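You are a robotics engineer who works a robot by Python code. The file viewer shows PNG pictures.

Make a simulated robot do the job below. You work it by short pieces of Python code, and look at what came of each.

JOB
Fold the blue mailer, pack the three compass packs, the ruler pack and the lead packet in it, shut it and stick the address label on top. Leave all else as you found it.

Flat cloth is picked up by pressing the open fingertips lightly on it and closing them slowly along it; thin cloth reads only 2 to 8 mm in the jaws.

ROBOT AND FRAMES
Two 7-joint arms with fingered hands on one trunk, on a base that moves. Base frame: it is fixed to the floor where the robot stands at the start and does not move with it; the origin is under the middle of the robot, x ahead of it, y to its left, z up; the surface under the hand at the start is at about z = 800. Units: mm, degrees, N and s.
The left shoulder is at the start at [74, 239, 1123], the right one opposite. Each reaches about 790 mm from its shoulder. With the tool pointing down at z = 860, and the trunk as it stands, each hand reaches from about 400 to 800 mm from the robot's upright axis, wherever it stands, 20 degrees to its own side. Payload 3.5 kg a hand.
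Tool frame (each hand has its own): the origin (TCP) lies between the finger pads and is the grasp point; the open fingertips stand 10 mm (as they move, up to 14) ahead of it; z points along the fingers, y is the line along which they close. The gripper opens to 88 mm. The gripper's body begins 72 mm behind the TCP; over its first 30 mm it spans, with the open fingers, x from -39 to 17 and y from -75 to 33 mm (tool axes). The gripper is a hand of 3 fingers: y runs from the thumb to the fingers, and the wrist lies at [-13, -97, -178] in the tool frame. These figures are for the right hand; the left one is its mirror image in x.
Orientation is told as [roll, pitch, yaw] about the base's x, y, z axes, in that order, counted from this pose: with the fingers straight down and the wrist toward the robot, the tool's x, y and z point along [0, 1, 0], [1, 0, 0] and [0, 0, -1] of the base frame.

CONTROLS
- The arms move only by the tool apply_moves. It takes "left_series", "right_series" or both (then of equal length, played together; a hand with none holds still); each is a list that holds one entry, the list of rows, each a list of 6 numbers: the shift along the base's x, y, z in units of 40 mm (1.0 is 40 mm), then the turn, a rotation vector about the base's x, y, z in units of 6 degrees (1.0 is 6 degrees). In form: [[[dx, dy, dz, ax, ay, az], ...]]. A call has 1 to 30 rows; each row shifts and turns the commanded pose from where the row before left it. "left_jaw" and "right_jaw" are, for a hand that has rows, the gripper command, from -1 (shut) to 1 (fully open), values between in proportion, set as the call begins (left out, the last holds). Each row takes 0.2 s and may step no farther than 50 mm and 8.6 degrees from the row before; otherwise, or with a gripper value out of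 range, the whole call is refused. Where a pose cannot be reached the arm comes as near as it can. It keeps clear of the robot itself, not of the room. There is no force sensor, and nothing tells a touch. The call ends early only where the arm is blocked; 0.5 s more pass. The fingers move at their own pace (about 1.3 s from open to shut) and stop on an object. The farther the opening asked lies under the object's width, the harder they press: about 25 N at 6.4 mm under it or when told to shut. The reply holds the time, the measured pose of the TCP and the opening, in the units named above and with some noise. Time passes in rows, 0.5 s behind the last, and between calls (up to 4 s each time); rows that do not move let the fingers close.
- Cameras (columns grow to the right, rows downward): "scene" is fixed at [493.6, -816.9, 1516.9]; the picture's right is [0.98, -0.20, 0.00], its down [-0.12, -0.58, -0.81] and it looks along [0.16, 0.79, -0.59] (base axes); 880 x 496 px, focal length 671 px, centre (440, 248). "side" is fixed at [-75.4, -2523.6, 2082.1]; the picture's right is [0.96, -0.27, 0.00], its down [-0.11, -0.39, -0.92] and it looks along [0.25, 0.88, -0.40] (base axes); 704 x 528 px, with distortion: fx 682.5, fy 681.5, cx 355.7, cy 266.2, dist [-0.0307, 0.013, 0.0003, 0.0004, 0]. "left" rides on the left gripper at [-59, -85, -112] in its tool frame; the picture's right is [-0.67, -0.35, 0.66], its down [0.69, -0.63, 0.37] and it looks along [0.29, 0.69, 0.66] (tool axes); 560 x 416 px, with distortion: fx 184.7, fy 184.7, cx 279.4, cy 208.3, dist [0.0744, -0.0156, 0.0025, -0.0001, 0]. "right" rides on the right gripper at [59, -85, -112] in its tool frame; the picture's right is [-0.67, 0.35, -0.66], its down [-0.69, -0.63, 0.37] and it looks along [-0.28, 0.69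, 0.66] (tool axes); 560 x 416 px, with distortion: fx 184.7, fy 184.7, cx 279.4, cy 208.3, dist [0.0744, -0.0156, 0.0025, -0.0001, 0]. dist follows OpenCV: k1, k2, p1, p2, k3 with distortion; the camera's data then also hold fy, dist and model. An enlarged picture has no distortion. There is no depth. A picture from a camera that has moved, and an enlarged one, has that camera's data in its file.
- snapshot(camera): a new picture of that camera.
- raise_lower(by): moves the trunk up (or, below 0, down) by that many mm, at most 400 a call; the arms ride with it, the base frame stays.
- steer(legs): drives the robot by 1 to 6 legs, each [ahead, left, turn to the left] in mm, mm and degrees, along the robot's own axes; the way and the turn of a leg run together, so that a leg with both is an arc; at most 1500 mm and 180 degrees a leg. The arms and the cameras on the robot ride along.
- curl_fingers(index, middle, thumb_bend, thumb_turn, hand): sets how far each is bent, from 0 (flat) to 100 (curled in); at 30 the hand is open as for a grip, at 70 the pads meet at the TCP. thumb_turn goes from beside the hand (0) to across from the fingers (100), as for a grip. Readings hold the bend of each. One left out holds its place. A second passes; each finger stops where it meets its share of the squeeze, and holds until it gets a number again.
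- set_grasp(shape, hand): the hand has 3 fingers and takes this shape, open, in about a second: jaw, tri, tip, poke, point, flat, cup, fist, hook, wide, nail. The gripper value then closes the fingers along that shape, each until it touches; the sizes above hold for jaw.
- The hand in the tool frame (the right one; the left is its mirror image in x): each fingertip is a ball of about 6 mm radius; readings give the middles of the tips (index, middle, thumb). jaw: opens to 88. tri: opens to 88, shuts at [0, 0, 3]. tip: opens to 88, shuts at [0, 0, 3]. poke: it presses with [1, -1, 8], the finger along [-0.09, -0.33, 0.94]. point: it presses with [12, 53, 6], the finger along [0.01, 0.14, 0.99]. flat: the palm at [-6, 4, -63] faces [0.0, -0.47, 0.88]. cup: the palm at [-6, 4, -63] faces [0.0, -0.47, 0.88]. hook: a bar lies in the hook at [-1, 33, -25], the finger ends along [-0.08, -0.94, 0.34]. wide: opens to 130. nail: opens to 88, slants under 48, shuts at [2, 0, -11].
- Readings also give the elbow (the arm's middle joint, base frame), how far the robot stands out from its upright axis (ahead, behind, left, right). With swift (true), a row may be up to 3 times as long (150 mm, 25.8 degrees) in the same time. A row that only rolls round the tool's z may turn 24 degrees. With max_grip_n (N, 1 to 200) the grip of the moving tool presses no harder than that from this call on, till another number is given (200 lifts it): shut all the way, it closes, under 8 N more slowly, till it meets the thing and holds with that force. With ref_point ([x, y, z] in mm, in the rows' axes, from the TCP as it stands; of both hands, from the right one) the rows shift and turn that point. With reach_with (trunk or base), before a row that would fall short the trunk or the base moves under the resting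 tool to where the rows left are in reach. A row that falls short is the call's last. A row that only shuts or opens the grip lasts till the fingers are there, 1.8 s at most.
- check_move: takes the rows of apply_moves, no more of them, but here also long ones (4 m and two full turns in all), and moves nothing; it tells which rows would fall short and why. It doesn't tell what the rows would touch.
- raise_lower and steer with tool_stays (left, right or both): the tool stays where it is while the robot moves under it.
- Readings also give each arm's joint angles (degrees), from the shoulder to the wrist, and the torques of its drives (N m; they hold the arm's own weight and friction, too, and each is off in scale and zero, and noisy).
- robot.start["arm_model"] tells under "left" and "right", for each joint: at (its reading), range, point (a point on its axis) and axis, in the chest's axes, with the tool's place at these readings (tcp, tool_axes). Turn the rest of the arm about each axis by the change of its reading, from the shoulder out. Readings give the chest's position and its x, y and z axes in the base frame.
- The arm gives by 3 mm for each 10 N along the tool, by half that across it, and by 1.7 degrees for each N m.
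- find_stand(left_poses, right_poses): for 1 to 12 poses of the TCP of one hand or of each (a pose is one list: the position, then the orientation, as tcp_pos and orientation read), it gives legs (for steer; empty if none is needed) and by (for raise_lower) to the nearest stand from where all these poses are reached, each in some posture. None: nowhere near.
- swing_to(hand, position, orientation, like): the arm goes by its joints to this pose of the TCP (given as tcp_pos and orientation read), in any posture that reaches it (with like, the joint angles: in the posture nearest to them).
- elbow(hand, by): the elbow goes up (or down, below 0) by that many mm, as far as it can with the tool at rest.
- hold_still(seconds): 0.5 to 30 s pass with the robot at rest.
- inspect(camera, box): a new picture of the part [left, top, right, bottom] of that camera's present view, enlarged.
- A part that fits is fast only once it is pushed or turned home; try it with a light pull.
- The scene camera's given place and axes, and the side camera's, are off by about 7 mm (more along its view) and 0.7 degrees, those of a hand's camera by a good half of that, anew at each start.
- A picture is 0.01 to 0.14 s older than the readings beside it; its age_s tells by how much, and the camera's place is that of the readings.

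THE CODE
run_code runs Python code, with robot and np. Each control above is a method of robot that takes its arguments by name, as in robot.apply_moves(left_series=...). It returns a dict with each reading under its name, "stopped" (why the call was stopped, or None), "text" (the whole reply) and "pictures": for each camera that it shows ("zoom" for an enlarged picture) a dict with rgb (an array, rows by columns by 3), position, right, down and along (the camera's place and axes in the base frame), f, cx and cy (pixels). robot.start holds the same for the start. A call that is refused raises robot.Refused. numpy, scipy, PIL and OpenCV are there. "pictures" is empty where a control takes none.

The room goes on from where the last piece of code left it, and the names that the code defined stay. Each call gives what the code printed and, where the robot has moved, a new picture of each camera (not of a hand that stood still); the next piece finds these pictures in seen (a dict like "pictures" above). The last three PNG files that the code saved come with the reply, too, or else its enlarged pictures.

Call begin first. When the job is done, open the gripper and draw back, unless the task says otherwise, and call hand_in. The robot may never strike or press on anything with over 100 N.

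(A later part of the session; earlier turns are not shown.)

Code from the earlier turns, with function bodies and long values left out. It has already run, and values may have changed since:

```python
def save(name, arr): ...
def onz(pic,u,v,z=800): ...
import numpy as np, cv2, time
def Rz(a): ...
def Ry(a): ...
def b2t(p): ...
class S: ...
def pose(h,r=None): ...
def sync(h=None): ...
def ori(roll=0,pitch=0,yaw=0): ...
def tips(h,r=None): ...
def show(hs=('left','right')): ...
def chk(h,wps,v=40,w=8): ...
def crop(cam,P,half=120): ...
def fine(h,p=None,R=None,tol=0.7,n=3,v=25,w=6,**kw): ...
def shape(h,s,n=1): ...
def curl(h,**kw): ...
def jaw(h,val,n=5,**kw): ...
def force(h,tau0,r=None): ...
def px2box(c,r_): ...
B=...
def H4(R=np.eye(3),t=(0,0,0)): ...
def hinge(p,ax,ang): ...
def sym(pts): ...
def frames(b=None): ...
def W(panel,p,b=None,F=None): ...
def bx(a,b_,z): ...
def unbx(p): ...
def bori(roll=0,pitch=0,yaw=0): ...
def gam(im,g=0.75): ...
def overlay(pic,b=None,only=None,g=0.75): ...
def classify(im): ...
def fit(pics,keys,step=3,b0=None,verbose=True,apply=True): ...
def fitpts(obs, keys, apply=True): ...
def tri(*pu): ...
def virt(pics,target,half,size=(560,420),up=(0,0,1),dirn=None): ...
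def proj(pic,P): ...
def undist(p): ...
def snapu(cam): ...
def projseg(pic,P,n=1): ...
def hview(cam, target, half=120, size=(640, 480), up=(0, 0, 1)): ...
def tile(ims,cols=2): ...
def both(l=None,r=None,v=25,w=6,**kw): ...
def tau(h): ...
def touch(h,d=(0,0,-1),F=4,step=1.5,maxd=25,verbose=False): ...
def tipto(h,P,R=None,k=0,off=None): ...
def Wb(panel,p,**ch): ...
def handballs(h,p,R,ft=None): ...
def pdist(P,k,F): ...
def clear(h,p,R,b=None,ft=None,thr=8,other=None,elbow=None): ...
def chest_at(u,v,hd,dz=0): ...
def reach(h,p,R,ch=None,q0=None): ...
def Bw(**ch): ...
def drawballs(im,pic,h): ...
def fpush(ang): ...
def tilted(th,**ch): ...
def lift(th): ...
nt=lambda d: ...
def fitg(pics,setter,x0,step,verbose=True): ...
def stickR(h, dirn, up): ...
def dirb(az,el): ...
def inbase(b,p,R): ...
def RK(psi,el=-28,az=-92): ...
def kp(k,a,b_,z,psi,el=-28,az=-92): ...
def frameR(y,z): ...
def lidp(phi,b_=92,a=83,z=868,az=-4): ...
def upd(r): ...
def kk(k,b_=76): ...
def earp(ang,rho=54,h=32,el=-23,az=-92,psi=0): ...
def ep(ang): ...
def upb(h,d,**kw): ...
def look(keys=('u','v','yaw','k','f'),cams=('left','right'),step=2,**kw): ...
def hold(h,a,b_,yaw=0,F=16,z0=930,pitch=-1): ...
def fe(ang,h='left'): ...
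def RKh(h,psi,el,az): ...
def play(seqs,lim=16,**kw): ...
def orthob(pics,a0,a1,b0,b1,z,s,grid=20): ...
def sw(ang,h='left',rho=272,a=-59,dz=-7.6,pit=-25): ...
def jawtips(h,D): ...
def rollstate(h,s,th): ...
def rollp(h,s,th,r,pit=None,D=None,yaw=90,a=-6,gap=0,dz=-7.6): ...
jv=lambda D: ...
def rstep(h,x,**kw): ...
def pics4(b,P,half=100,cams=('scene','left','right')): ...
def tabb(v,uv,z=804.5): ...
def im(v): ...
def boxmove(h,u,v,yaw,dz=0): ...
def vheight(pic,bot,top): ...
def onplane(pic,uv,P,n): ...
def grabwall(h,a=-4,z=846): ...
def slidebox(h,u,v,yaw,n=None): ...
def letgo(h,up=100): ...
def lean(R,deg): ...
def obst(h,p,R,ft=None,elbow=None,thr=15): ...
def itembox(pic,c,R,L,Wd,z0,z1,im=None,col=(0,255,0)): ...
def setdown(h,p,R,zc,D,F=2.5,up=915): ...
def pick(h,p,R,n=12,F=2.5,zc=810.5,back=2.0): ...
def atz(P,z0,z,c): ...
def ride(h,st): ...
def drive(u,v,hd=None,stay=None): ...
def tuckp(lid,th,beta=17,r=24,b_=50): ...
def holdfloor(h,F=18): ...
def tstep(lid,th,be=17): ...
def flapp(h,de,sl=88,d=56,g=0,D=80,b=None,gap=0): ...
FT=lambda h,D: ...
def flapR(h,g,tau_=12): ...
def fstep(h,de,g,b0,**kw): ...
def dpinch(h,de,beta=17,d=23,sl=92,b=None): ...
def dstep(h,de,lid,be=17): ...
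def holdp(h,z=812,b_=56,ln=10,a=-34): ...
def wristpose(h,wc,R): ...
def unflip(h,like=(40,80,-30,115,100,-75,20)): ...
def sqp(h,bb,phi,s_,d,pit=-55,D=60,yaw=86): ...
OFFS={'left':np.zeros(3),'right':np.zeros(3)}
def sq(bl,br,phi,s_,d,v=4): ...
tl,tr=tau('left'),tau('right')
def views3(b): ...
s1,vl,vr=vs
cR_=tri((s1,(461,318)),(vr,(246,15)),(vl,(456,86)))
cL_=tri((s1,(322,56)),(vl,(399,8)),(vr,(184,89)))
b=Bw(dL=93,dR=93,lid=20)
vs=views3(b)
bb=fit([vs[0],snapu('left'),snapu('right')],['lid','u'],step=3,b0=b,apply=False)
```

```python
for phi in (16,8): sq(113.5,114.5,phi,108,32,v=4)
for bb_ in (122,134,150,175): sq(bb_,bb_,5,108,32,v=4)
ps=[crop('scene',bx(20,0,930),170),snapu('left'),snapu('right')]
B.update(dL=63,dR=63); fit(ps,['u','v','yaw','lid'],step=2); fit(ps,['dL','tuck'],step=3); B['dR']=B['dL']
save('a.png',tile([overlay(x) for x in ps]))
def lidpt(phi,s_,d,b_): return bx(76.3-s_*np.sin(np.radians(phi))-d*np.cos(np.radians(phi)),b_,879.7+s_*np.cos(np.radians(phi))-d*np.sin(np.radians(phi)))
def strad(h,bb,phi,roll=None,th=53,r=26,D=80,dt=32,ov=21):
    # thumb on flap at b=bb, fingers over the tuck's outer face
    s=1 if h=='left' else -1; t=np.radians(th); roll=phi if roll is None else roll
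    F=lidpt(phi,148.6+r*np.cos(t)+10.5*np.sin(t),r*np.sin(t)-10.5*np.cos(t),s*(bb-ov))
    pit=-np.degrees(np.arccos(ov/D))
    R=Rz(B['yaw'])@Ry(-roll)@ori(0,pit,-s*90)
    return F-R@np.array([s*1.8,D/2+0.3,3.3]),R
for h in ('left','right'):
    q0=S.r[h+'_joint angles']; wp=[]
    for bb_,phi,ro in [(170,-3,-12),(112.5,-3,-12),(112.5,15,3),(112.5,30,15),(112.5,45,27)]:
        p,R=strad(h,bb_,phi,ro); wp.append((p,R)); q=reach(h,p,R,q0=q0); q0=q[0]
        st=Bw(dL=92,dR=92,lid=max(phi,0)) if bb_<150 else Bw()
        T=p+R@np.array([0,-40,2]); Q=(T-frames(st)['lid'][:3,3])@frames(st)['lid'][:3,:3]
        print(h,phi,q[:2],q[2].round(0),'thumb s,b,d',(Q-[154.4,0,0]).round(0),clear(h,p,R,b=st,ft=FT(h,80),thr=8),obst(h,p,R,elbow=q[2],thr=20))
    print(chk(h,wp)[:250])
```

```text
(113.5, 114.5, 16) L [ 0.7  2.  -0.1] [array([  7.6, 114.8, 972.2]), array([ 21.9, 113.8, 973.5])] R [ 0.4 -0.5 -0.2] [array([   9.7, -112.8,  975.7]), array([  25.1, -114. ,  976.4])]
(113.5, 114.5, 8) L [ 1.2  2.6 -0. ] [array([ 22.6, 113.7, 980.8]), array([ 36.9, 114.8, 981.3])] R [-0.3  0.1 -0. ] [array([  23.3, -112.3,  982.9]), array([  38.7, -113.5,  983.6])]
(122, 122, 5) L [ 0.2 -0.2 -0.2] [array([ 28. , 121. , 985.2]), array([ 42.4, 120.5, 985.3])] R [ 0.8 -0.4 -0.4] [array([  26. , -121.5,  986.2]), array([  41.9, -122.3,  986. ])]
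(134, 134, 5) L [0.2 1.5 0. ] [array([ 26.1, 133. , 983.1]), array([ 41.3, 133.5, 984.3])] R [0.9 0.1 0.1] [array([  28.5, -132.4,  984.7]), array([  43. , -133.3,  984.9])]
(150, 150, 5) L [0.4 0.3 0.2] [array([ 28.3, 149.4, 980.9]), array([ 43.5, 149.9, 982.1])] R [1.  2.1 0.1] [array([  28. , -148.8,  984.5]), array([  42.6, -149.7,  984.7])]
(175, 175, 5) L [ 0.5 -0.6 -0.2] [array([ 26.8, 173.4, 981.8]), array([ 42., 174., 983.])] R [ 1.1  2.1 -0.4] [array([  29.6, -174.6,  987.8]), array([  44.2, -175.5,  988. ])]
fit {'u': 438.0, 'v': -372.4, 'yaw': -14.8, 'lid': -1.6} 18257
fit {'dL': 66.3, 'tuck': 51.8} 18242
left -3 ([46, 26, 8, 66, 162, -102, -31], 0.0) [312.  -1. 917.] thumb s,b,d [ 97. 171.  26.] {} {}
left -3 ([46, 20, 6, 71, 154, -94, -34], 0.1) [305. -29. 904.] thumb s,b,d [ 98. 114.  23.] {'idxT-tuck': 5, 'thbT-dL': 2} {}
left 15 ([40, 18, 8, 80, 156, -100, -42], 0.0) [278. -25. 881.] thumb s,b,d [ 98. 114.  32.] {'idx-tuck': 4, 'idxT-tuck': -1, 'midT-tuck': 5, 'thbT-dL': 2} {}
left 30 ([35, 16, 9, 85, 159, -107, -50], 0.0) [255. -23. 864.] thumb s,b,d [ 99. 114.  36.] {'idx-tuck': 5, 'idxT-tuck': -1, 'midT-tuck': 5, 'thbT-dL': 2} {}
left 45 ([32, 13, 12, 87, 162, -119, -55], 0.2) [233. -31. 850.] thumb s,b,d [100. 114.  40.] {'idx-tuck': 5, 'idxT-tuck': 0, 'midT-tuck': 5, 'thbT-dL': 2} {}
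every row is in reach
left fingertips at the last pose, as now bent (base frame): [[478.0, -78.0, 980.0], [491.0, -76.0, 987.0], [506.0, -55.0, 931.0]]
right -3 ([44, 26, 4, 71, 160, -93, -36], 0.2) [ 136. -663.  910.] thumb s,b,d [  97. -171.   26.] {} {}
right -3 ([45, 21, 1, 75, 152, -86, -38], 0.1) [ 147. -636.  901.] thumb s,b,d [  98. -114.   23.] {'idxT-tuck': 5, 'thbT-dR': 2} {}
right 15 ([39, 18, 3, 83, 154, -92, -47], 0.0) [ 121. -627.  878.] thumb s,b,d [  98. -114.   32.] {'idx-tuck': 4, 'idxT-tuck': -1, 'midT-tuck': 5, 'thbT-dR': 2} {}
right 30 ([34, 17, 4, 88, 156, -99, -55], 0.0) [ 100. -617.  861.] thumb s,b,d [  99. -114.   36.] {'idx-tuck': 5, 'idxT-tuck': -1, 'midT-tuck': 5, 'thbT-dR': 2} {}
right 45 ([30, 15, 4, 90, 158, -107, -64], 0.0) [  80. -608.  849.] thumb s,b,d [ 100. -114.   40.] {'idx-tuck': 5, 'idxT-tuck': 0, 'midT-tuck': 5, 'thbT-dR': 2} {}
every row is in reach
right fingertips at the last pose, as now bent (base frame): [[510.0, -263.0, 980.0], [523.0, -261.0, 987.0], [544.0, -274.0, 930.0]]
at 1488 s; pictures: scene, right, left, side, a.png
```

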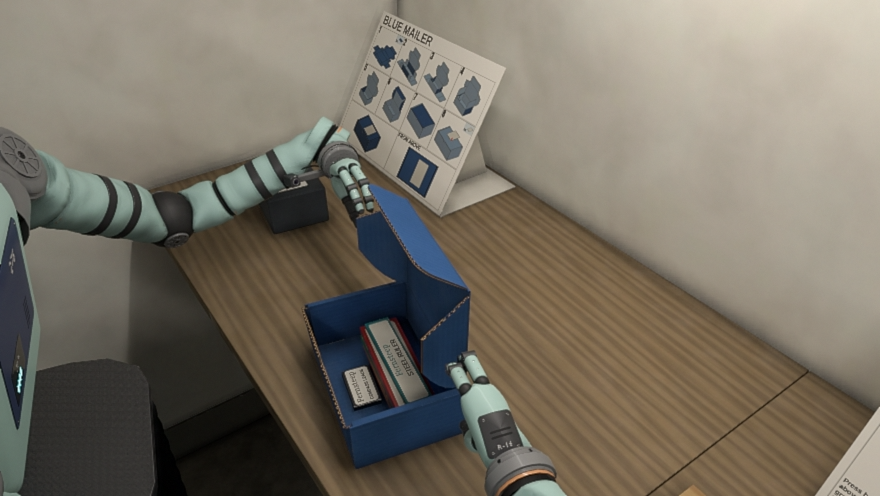

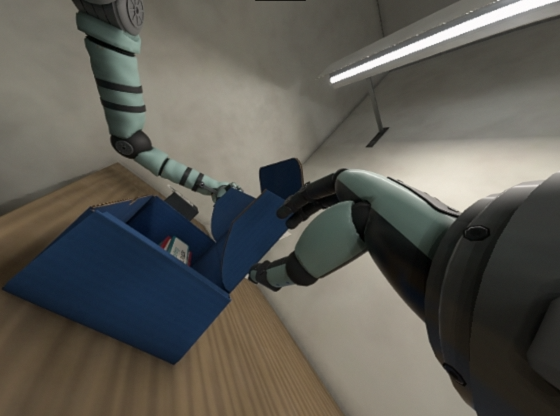

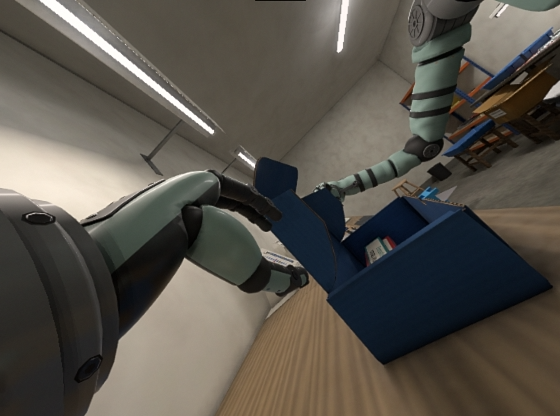

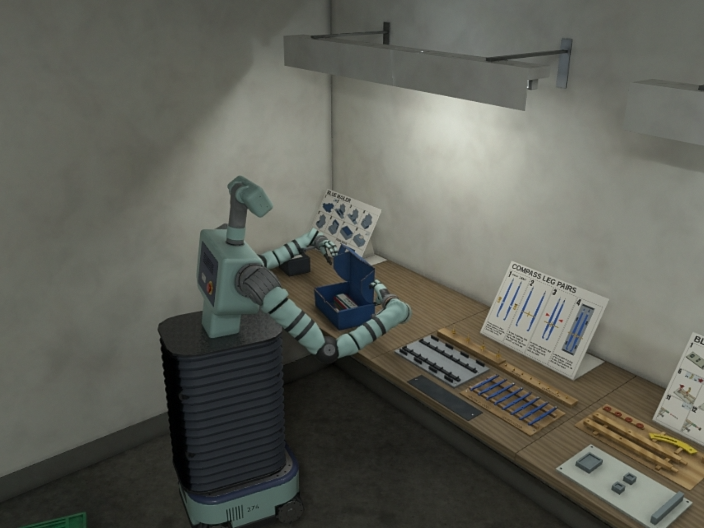

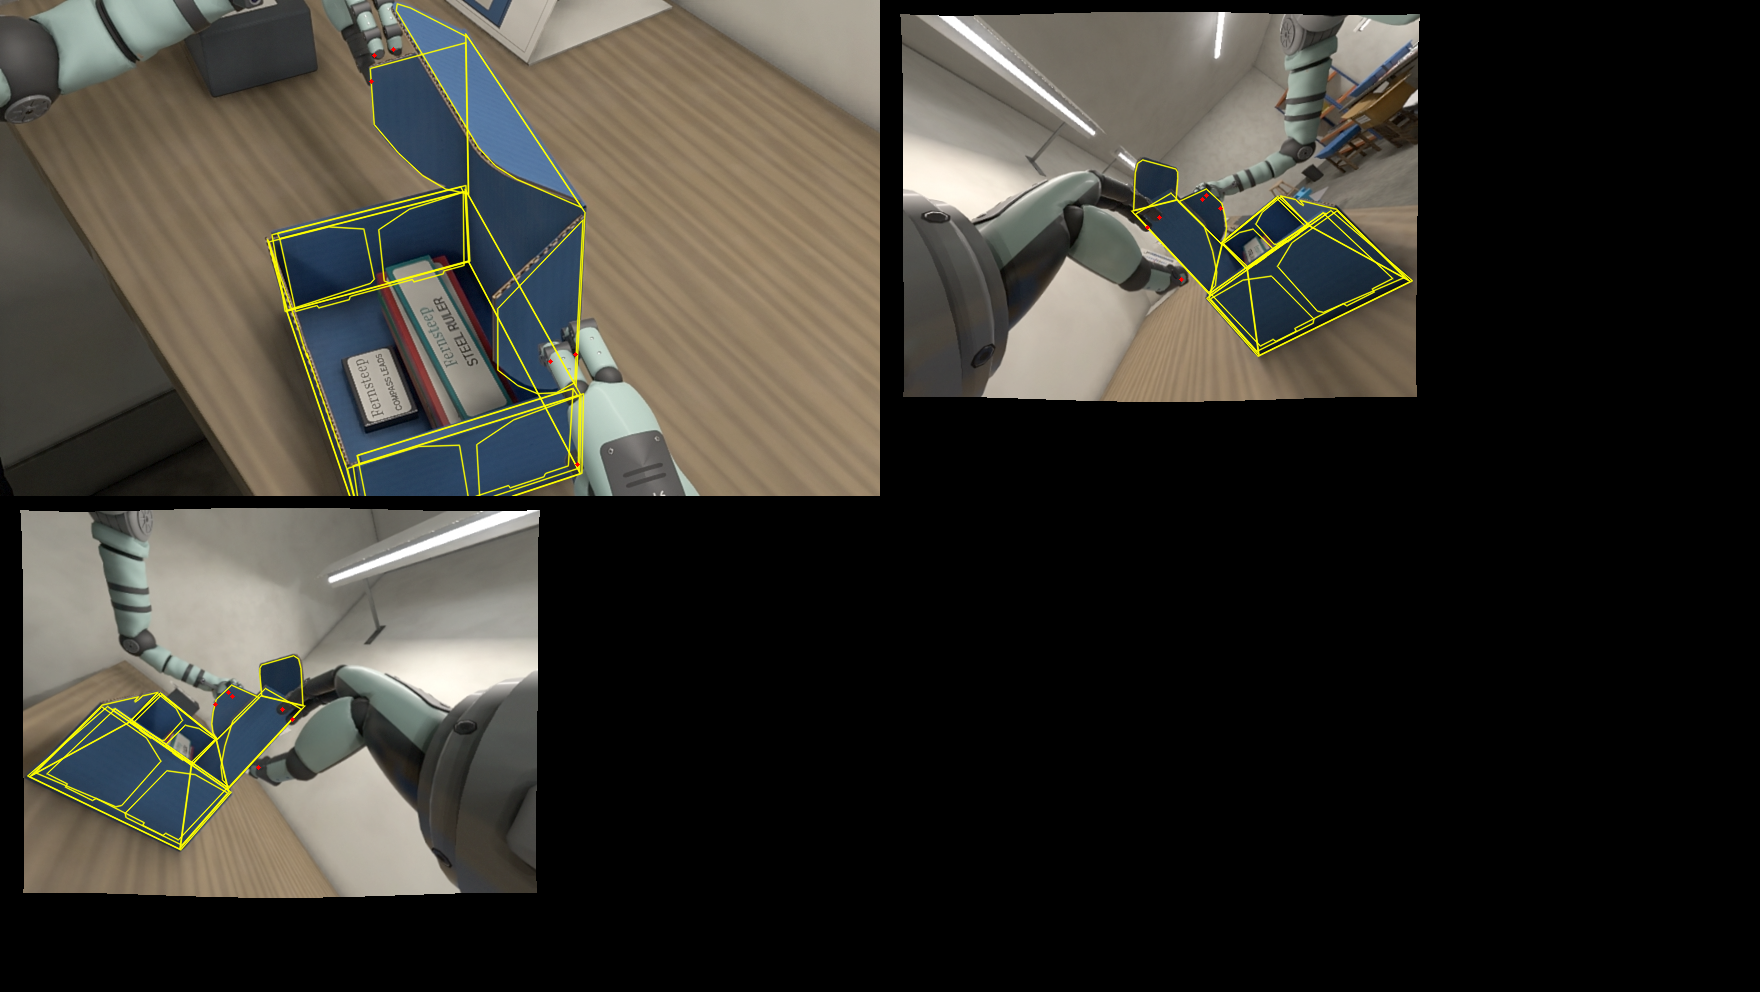

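```python
def strad(h,bb,phi,off=17,th=52,r=26,D=80,ov=22,yw=10):
    s=1 if h=='left' else -1; t=np.radians(th); roll=phi-off
    sF,dF=148.6+r*np.cos(t)+10.5*np.sin(t),r*np.sin(t)-10.5*np.cos(t)
    pit=-np.degrees(np.arccos(ov/D))
    R=Rz(B['yaw'])@Ry(-roll)@ori(0,pit,-s*(90-yw))
    oF=np.array([s*1.8,D/2+0.3,3.3]); oT=np.array([0,-D/2-0.5,2]); dv=unbx(R@(oT-oF)+bx(0,0,0))
    F=lidpt(phi,sF,dF,s*bb-dv[1])
    return F-R@oF,R
upd(robot.raise_lower(by=40,tool_stays='both')); sync()
play({'left':[S.cmd['left']]*4,'right':[S.cmd['right']]*4},left_jaw=jv(80),right_jaw=jv(80))
ok=True
for h in ('left','right'):
    wp=[strad(h,*x) for x in [(178,-4),(112.5,-4),(112.5,15),(112.5,30),(112.5,45)]]; t=chk(h,wp); print(t[:150]); ok&=t.startswith('every')
if ok:
    both(strad('left',178,-4),strad('right',178,-4),v=12,w=4)
    both(strad('left',150,-4),strad('right',150,-4),v=8)
    for h in OFFS: OFFS[h]=pose(h)[0]-S.cmd[h][0]
    print(OFFS); show(); print(b2t(S.r['left_elbow']),b2t(S.r['right_elbow']))
    tl,tr=tau('left'),tau('right')
    def st(bl,br,phi,v=4,**kw):
        l=strad('left',bl,phi,**kw); r=strad('right',br,phi,**kw)
        both((l[0]-OFFS['left'],l[1]),(r[0]-OFFS['right'],r[1]),v=v,w=2)
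        print((bl,br,phi),'L',force('left',tl),[unbx(x).round(1) for x in tips('left')[[0,2]]],'R',force('right',tr),[unbx(x).round(1) for x in tips('right')[[0,2]]])
    for bb_ in (135,124,116): st(bb_+1,bb_-1,-4)
    b=Bw(dL=86,dR=86); vs=views3(b)
    save('a.png',tile([overlay(x,b) for x in vs])); save('b.png',tile([gam(x['rgb'],0.6) for x in vs]))
```

```text
every row is in reach
left fingertips at the last pose, as now bent (base frame): [[477.0, -86.0, 990.0], [488.0, -80.0, 997.0], [510.0, -55.0, 923.0]
every row is in reach
right fingertips at the last pose, as now bent (base frame): [[504.0, -260.0, 989.0], [516.0, -260.0, 996.0], [545.0, -277.0, 92
{'left': array([-2.2, -1.4,  3. ]), 'right': array([-1.3, -1. ,  2.2])}
left [ 526.7 -252.  1022.3] [-47.9 -61.8 -50.1]  err [-2.2 -1.4  3. ] 0.3 w 68.4 bend [39.0, 39.0, 39.0, 99.0] q [36, 23, 6, 77, 146, -84, -31]
right [ 455.7 -524.2 1021.5] [ 48.  -61.8  20.2]  err [-1.3 -1.   2.2] 0.1 w 68.5 bend [40.0, 39.0, 39.0, 99.0] q [35, 21, 4, 81, 142, -78, -32]
[266.1   7.2 930.3] [  95.6 -643.3  922. ]
(136, 134, -4) L [-0.6  0.8  0.1] [array([  69.5,  112.1, 1054.3]), array([ 42. , 136.4, 981.6])] R [-1.8 -2.1 -0.1] [array([  66.9, -111.1, 1053.5]), array([  40.4, -133.7,  981.7])]
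(125, 123, -4) L [-0.9  2.8 -0.1] [array([  69.3,  102.4, 1052.6]), array([ 41.9, 126.9, 979.9])] R [ 0.  -1.1 -0.4] [array([  65.5,  -99.2, 1054.9]), array([  38.9, -121.8,  983.1])]
(117, 115, -4) L [-0.4  2.  -0.4] [array([  70.1,   93.8, 1053.2]), array([ 43.6, 119. , 979.4])] R [-1.2 -2.9 -0.8] [array([  67.6,  -91.9, 1054. ]), array([  41.6, -115.5,  982.1])]
at 1497 s; pictures: scene, right, left, side, a.png, b.png
```

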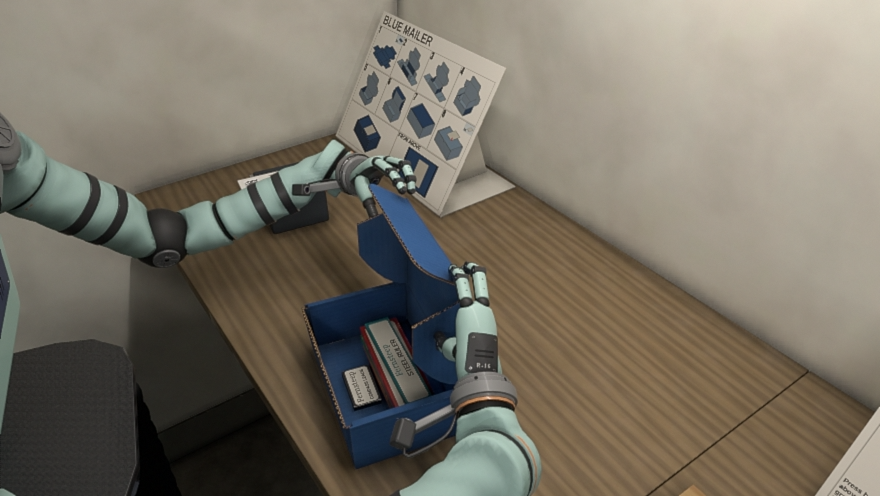

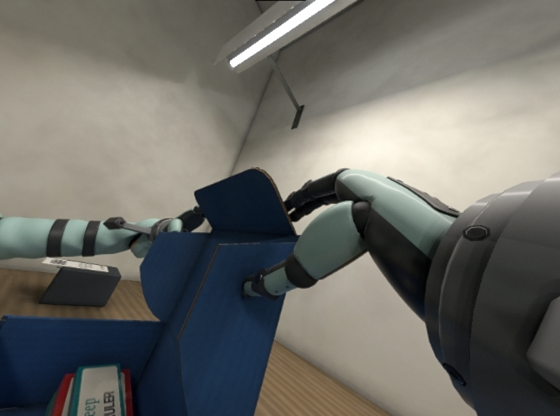

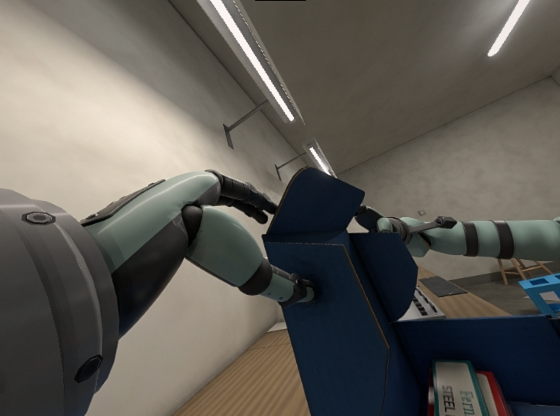

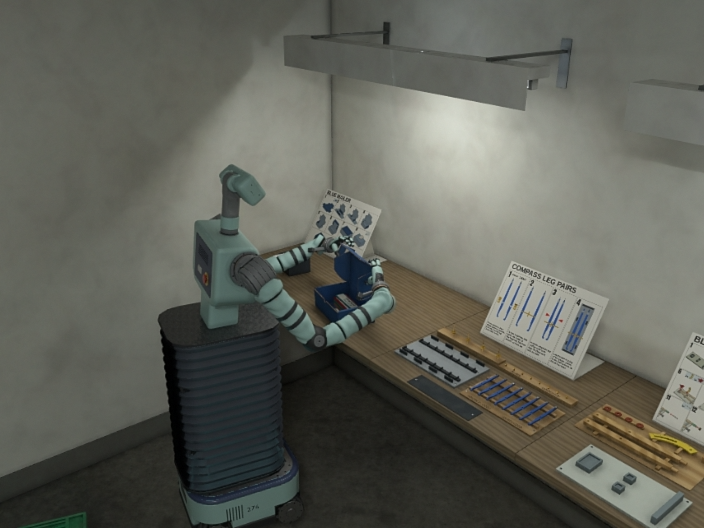

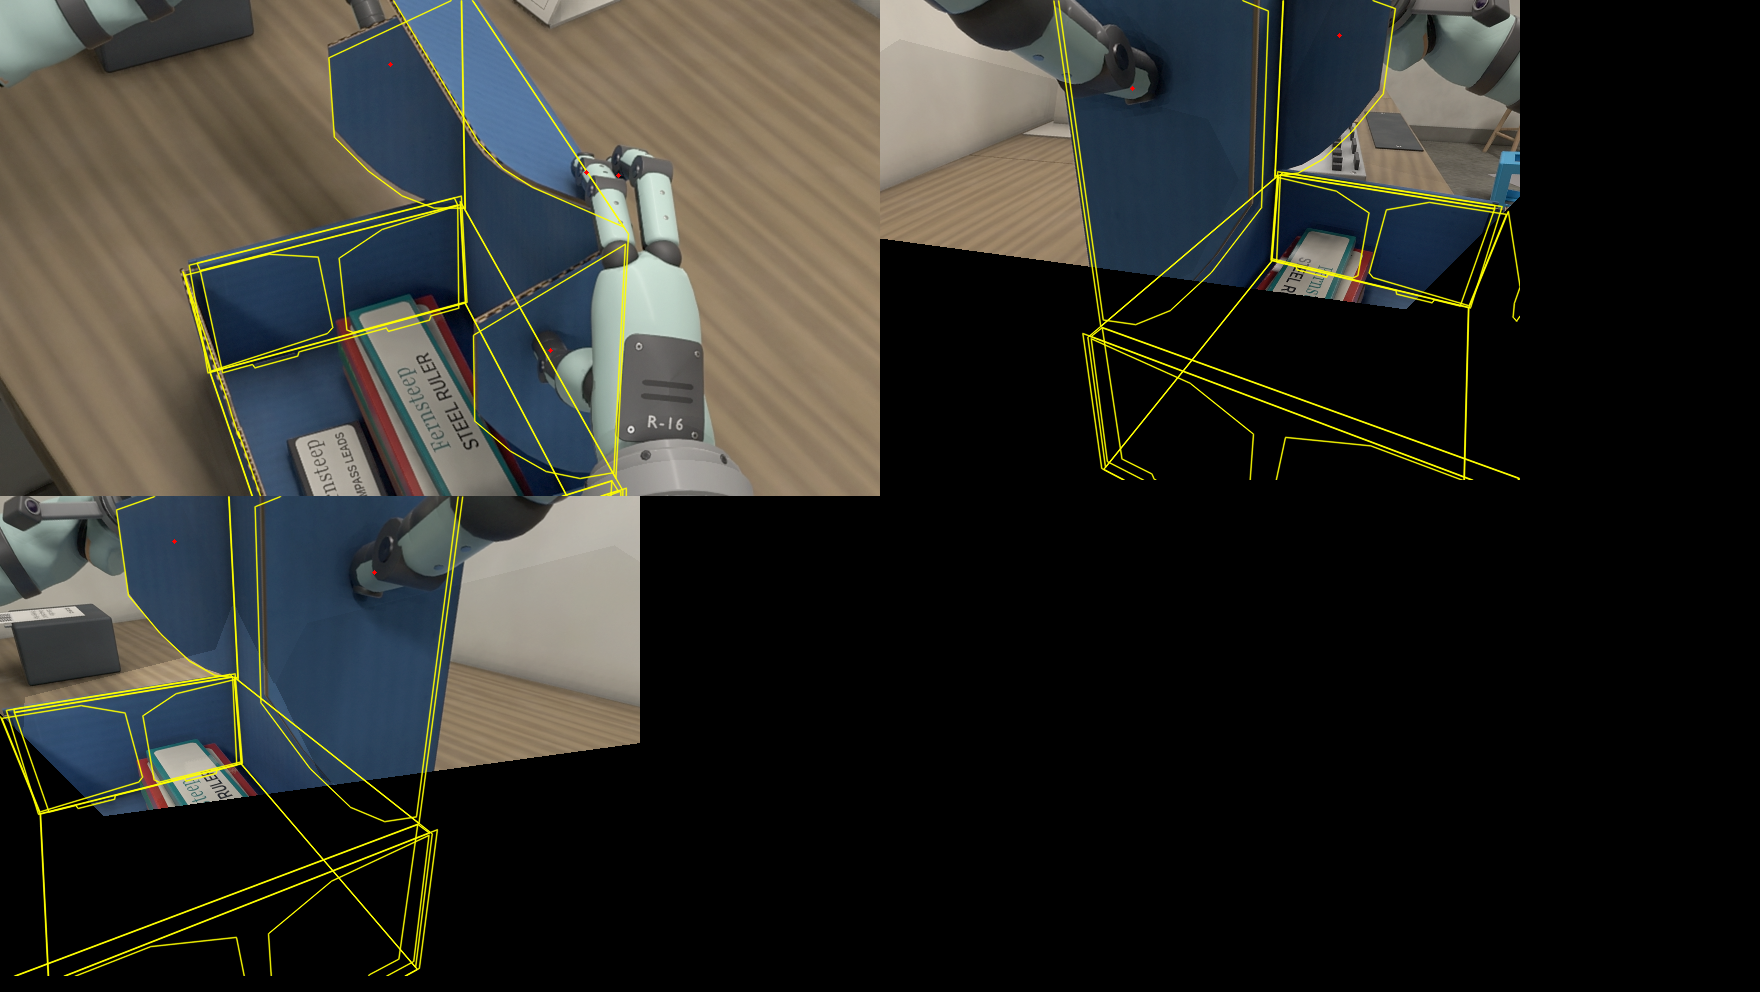

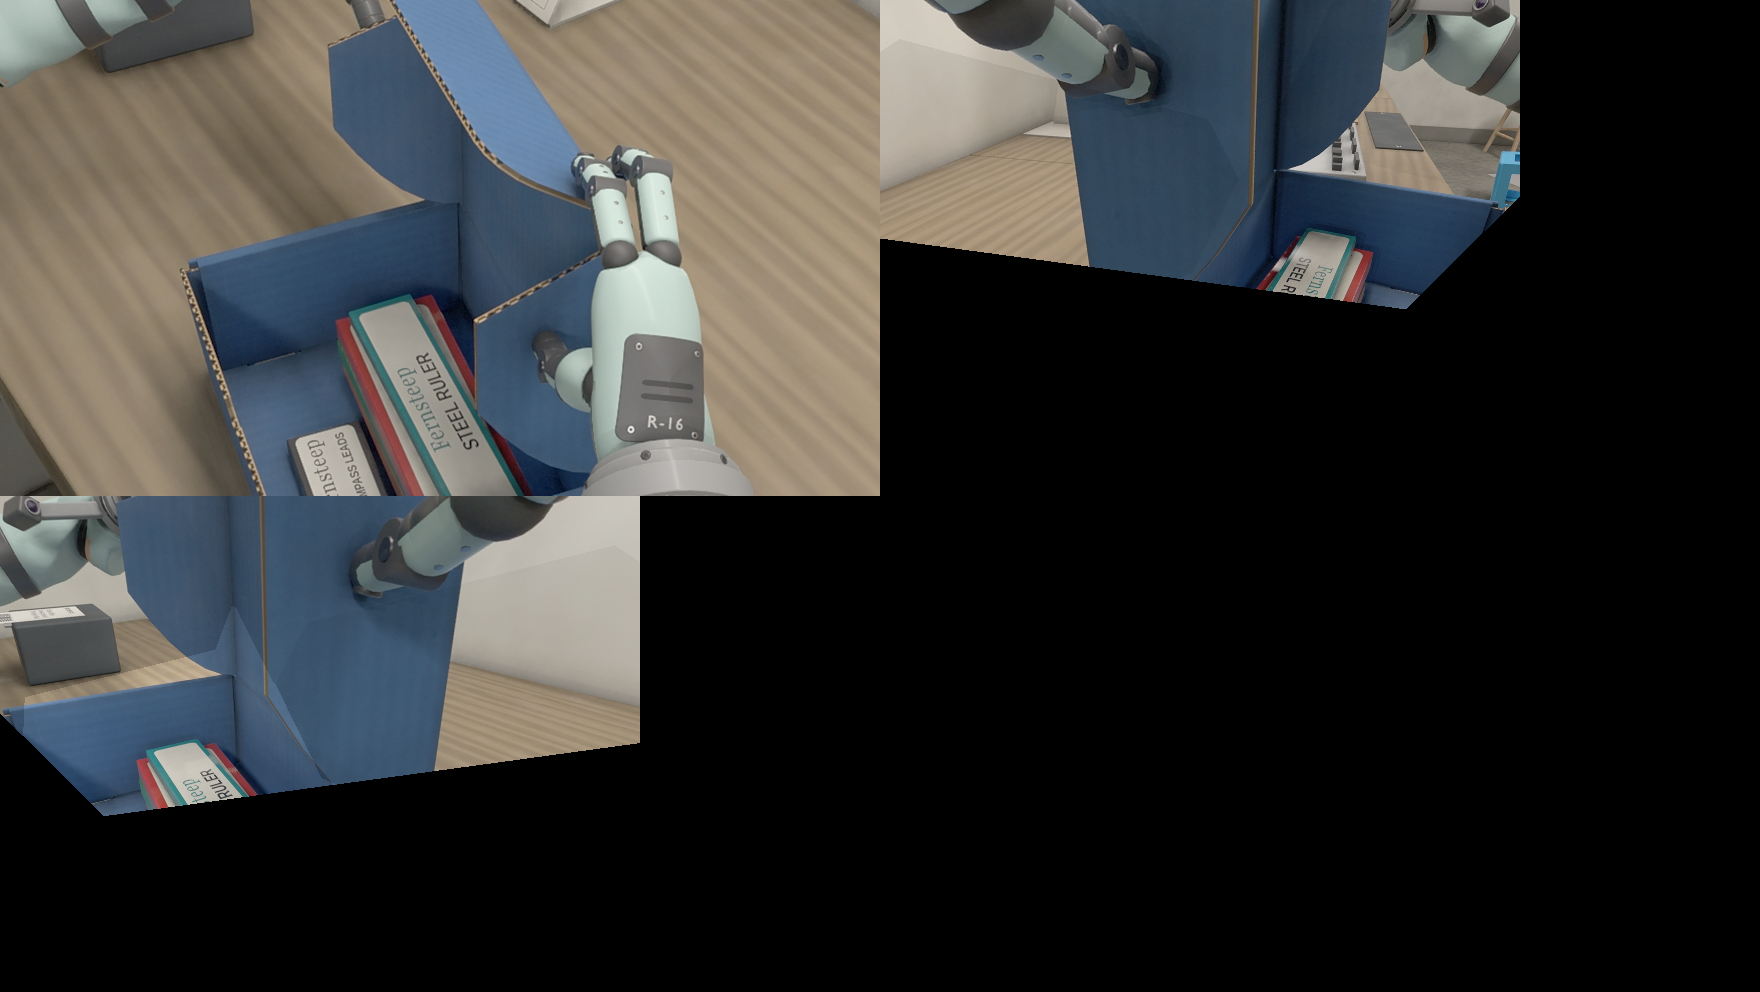

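```python
import inspect
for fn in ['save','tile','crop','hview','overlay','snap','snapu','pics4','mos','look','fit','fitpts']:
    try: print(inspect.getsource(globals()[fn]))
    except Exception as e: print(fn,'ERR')
s1,vl,vr=views3(B)
print(type(s1))
show()
```

```text
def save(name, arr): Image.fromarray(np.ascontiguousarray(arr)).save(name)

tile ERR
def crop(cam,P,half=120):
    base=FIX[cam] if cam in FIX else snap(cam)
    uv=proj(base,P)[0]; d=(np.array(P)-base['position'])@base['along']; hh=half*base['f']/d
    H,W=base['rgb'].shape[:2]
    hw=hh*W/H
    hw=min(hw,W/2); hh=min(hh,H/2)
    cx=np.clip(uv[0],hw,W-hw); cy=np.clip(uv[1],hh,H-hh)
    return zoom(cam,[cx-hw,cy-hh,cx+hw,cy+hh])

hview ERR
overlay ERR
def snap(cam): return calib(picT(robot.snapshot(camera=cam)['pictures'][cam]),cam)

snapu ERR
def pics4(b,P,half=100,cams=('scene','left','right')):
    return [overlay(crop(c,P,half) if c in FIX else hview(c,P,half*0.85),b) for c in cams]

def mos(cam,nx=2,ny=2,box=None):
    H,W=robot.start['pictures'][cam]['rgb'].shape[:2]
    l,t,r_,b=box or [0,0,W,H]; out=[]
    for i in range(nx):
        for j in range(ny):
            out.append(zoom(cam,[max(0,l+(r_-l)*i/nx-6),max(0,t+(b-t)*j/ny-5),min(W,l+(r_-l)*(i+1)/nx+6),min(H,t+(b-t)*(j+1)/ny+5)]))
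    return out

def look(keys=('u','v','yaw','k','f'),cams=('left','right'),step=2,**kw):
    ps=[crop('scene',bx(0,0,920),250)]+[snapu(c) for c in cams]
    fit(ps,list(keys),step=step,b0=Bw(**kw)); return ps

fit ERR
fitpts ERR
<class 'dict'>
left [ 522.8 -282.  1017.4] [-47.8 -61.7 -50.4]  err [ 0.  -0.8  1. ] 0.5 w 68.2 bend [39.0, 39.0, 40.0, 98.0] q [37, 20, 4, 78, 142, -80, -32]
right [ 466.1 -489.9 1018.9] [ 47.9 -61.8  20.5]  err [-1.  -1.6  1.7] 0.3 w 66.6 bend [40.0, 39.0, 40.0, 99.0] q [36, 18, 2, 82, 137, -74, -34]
at 1497 s; pictures: 2031_zoom.png, 2032_zoom.png, 2033_zoom.png
```

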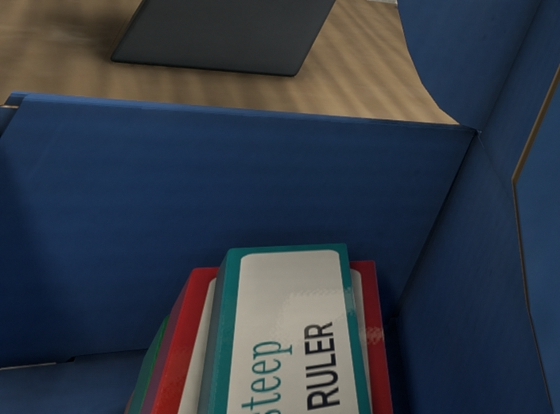

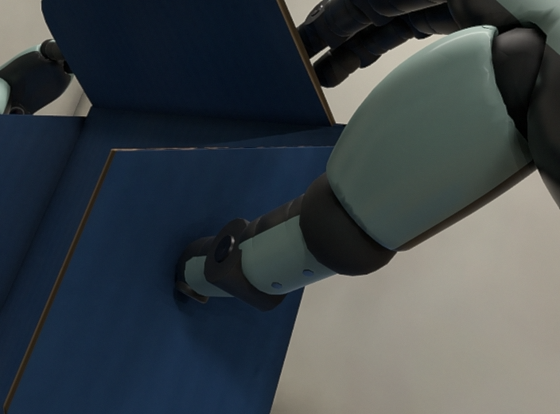

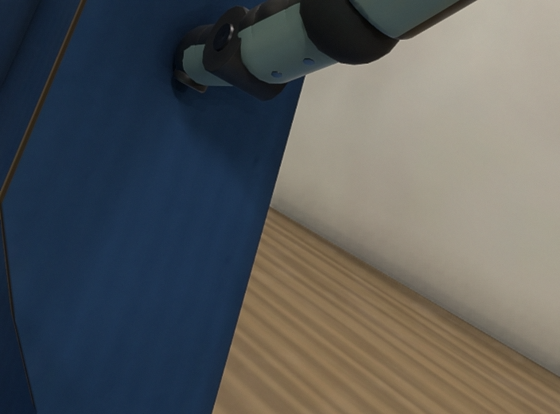

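```python
names=[k for k,v in globals().items() if isinstance(v,str) and len(v)>500]
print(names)
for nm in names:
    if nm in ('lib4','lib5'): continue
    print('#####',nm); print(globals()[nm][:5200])
b=Bw(dL=84,dR=84)
save('a.png',tile([overlay(s1,b),overlay(vl,b),overlay(vr,b),gam(crop('side',bx(0,0,950),250)['rgb'],0.7)]))
```

```text
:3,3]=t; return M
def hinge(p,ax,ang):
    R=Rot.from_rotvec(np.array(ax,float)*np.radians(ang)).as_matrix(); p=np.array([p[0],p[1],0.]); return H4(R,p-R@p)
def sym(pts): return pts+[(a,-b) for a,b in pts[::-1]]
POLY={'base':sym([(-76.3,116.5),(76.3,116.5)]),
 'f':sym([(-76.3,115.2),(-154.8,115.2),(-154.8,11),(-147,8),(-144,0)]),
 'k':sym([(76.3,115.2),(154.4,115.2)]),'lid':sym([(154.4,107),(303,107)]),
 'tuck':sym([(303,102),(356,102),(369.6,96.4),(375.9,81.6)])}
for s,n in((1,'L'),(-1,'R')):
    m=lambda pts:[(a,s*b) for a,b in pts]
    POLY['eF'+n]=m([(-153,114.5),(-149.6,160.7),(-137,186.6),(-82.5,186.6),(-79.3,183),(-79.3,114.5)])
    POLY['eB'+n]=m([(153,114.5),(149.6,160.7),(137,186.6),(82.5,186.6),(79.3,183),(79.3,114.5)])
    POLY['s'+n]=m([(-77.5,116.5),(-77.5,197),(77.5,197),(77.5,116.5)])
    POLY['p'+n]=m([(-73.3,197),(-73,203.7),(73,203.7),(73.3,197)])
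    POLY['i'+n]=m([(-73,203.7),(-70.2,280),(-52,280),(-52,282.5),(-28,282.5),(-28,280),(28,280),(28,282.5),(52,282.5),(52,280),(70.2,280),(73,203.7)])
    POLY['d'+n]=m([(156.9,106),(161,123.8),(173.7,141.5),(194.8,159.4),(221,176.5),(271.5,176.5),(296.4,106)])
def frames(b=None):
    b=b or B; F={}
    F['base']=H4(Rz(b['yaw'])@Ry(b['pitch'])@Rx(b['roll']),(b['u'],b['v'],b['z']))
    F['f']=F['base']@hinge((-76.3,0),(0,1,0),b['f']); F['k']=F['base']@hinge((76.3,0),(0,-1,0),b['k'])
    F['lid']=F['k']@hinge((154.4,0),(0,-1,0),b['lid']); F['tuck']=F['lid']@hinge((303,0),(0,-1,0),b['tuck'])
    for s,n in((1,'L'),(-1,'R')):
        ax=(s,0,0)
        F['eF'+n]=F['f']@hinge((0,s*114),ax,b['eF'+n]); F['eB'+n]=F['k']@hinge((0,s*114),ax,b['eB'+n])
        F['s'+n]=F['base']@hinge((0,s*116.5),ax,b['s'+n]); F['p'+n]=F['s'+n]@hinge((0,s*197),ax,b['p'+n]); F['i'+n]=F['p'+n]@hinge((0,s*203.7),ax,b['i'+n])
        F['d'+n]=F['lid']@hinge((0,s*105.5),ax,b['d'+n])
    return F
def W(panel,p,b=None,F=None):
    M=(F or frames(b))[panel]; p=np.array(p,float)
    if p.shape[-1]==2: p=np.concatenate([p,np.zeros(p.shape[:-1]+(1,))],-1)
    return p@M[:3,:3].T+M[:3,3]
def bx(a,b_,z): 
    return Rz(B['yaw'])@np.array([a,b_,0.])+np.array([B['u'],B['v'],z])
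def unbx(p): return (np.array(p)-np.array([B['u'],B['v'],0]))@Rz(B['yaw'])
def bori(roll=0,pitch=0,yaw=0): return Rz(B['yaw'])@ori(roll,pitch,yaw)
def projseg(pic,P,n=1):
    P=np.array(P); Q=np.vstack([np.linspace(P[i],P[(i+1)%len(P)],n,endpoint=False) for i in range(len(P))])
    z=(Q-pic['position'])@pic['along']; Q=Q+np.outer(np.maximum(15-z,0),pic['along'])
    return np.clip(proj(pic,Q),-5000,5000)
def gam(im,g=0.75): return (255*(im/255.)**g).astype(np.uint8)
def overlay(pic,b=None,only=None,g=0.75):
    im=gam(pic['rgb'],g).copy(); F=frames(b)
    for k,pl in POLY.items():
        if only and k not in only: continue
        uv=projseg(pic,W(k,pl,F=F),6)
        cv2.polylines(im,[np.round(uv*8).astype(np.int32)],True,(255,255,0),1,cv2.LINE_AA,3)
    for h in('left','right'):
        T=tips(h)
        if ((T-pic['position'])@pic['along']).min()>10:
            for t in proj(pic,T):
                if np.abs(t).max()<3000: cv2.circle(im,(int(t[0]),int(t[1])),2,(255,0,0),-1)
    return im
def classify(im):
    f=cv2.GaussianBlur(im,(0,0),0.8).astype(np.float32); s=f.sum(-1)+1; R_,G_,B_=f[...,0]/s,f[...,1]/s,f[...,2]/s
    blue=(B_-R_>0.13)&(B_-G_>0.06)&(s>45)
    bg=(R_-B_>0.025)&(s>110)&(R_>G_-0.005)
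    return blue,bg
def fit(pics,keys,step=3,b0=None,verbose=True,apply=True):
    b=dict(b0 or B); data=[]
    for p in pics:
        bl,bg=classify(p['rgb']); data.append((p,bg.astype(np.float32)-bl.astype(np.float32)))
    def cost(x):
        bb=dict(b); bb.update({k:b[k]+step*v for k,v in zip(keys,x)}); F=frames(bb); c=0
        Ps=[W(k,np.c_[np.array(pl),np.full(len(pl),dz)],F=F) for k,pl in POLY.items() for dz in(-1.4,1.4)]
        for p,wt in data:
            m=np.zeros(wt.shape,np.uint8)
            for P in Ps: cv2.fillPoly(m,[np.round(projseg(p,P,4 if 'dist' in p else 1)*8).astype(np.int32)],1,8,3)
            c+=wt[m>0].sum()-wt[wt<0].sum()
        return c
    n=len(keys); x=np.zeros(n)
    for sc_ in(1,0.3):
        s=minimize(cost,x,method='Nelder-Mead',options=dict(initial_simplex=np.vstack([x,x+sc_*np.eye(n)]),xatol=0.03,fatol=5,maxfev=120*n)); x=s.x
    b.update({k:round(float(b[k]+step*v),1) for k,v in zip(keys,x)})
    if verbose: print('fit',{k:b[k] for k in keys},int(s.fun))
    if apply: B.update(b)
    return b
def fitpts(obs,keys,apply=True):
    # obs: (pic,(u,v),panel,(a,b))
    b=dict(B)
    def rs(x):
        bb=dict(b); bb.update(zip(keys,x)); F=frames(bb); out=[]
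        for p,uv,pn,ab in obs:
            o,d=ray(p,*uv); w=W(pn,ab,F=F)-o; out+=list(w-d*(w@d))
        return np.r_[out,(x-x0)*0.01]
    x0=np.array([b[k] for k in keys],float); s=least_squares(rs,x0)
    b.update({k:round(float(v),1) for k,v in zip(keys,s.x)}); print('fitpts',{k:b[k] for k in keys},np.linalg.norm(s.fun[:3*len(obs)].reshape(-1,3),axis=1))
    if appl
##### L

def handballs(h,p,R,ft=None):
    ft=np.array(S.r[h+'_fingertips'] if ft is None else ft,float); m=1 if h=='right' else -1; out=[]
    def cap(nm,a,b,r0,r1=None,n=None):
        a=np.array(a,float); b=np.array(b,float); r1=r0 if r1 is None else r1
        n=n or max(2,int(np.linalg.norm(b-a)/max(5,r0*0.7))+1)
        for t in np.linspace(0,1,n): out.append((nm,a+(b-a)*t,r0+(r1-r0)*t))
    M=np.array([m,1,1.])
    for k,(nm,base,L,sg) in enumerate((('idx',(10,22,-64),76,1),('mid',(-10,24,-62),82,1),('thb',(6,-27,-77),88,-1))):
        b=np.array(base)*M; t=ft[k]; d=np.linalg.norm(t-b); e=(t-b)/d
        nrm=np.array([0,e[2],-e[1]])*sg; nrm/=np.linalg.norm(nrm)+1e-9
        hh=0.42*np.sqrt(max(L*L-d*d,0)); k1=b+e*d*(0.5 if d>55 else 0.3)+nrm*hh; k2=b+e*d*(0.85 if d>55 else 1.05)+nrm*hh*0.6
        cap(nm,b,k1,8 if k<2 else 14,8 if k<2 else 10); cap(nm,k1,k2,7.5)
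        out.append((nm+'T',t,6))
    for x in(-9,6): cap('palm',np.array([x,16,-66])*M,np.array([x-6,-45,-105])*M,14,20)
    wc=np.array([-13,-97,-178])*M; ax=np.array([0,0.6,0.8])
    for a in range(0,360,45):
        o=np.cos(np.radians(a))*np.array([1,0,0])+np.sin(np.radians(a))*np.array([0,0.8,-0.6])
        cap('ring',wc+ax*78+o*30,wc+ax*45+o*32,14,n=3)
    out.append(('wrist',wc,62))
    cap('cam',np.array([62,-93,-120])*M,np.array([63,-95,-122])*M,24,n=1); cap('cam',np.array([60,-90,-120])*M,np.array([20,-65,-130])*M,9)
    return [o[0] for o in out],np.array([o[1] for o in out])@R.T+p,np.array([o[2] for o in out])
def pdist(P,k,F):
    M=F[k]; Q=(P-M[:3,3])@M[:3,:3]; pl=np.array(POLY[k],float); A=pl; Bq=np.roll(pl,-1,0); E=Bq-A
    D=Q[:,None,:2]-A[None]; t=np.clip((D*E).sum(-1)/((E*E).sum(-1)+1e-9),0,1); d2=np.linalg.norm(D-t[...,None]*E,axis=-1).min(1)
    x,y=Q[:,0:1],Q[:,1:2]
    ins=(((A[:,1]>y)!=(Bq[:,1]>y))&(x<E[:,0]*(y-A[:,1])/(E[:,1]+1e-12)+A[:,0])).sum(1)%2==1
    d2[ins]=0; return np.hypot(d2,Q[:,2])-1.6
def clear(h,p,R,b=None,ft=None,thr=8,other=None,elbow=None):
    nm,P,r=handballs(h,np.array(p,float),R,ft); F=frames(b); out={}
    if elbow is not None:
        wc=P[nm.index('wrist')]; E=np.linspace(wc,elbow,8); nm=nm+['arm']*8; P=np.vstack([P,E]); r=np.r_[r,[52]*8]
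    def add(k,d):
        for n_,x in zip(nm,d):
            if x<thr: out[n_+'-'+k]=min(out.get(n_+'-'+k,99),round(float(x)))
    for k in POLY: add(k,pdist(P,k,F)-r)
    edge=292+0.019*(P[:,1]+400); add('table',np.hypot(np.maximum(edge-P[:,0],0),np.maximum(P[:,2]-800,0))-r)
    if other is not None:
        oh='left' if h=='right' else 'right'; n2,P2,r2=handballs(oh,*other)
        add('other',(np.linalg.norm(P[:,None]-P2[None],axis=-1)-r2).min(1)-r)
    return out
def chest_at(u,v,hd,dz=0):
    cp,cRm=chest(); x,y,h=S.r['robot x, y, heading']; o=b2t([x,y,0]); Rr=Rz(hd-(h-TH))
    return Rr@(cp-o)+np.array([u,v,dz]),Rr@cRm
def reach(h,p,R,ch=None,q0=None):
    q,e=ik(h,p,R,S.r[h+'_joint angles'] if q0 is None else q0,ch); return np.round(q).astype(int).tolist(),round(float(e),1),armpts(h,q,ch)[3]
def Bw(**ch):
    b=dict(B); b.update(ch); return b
at 1497 s; pictures: a.png
```

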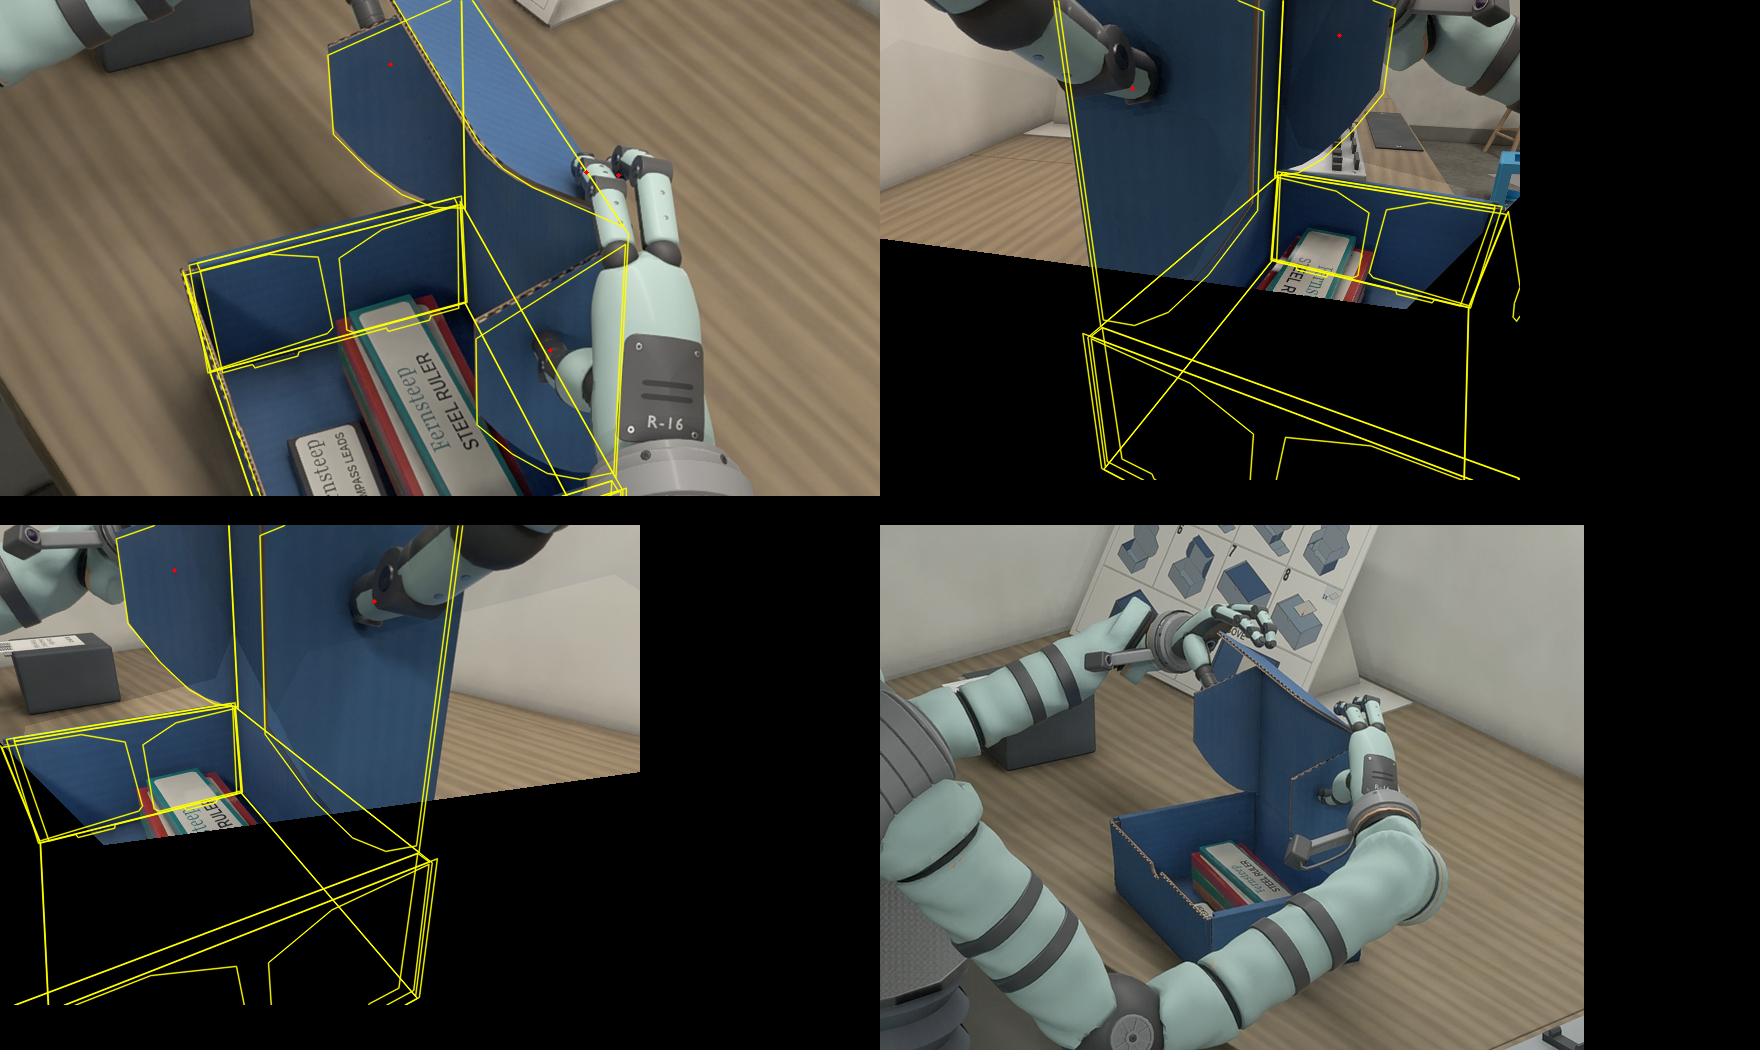

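```python
st(113,111.5,-4)
st(111.5,110,2)
b=Bw(dL=92,dR=92,lid=2)
s1,vl,vr=views3(b)
save('a.png',tile([overlay(s1,b,only=['dL','dR','lid','tuck']),overlay(vl,b,only=['dL','dR','lid','tuck']),overlay(vr,b,only=['dL','dR','lid','tuck']),gam(crop('side',bx(0,0,950),200)['rgb'],0.7)]))
```

```text
(113, 111.5, -4) L [-1.1  2.6  0.5] [array([  67.8,   91.3, 1053.5]), array([ 41. , 115. , 980.7])] R [-1.3 -3.3 -0.6] [array([  66.2,  -88.2, 1053.3]), array([  40.1, -111.6,  981.4])]
(111.5, 110, 2) L [ 0.1  2.5 -0.5] [array([  50. ,   90. , 1053.5]), array([ 30.9, 115.1, 978.3])] R [-0.5 -3.3 -0. ] [array([  49.4,  -86.8, 1051.2]), array([  30.9, -109. ,  977.9])]
at 1499 s; pictures: scene, right, left, side, a.png
```

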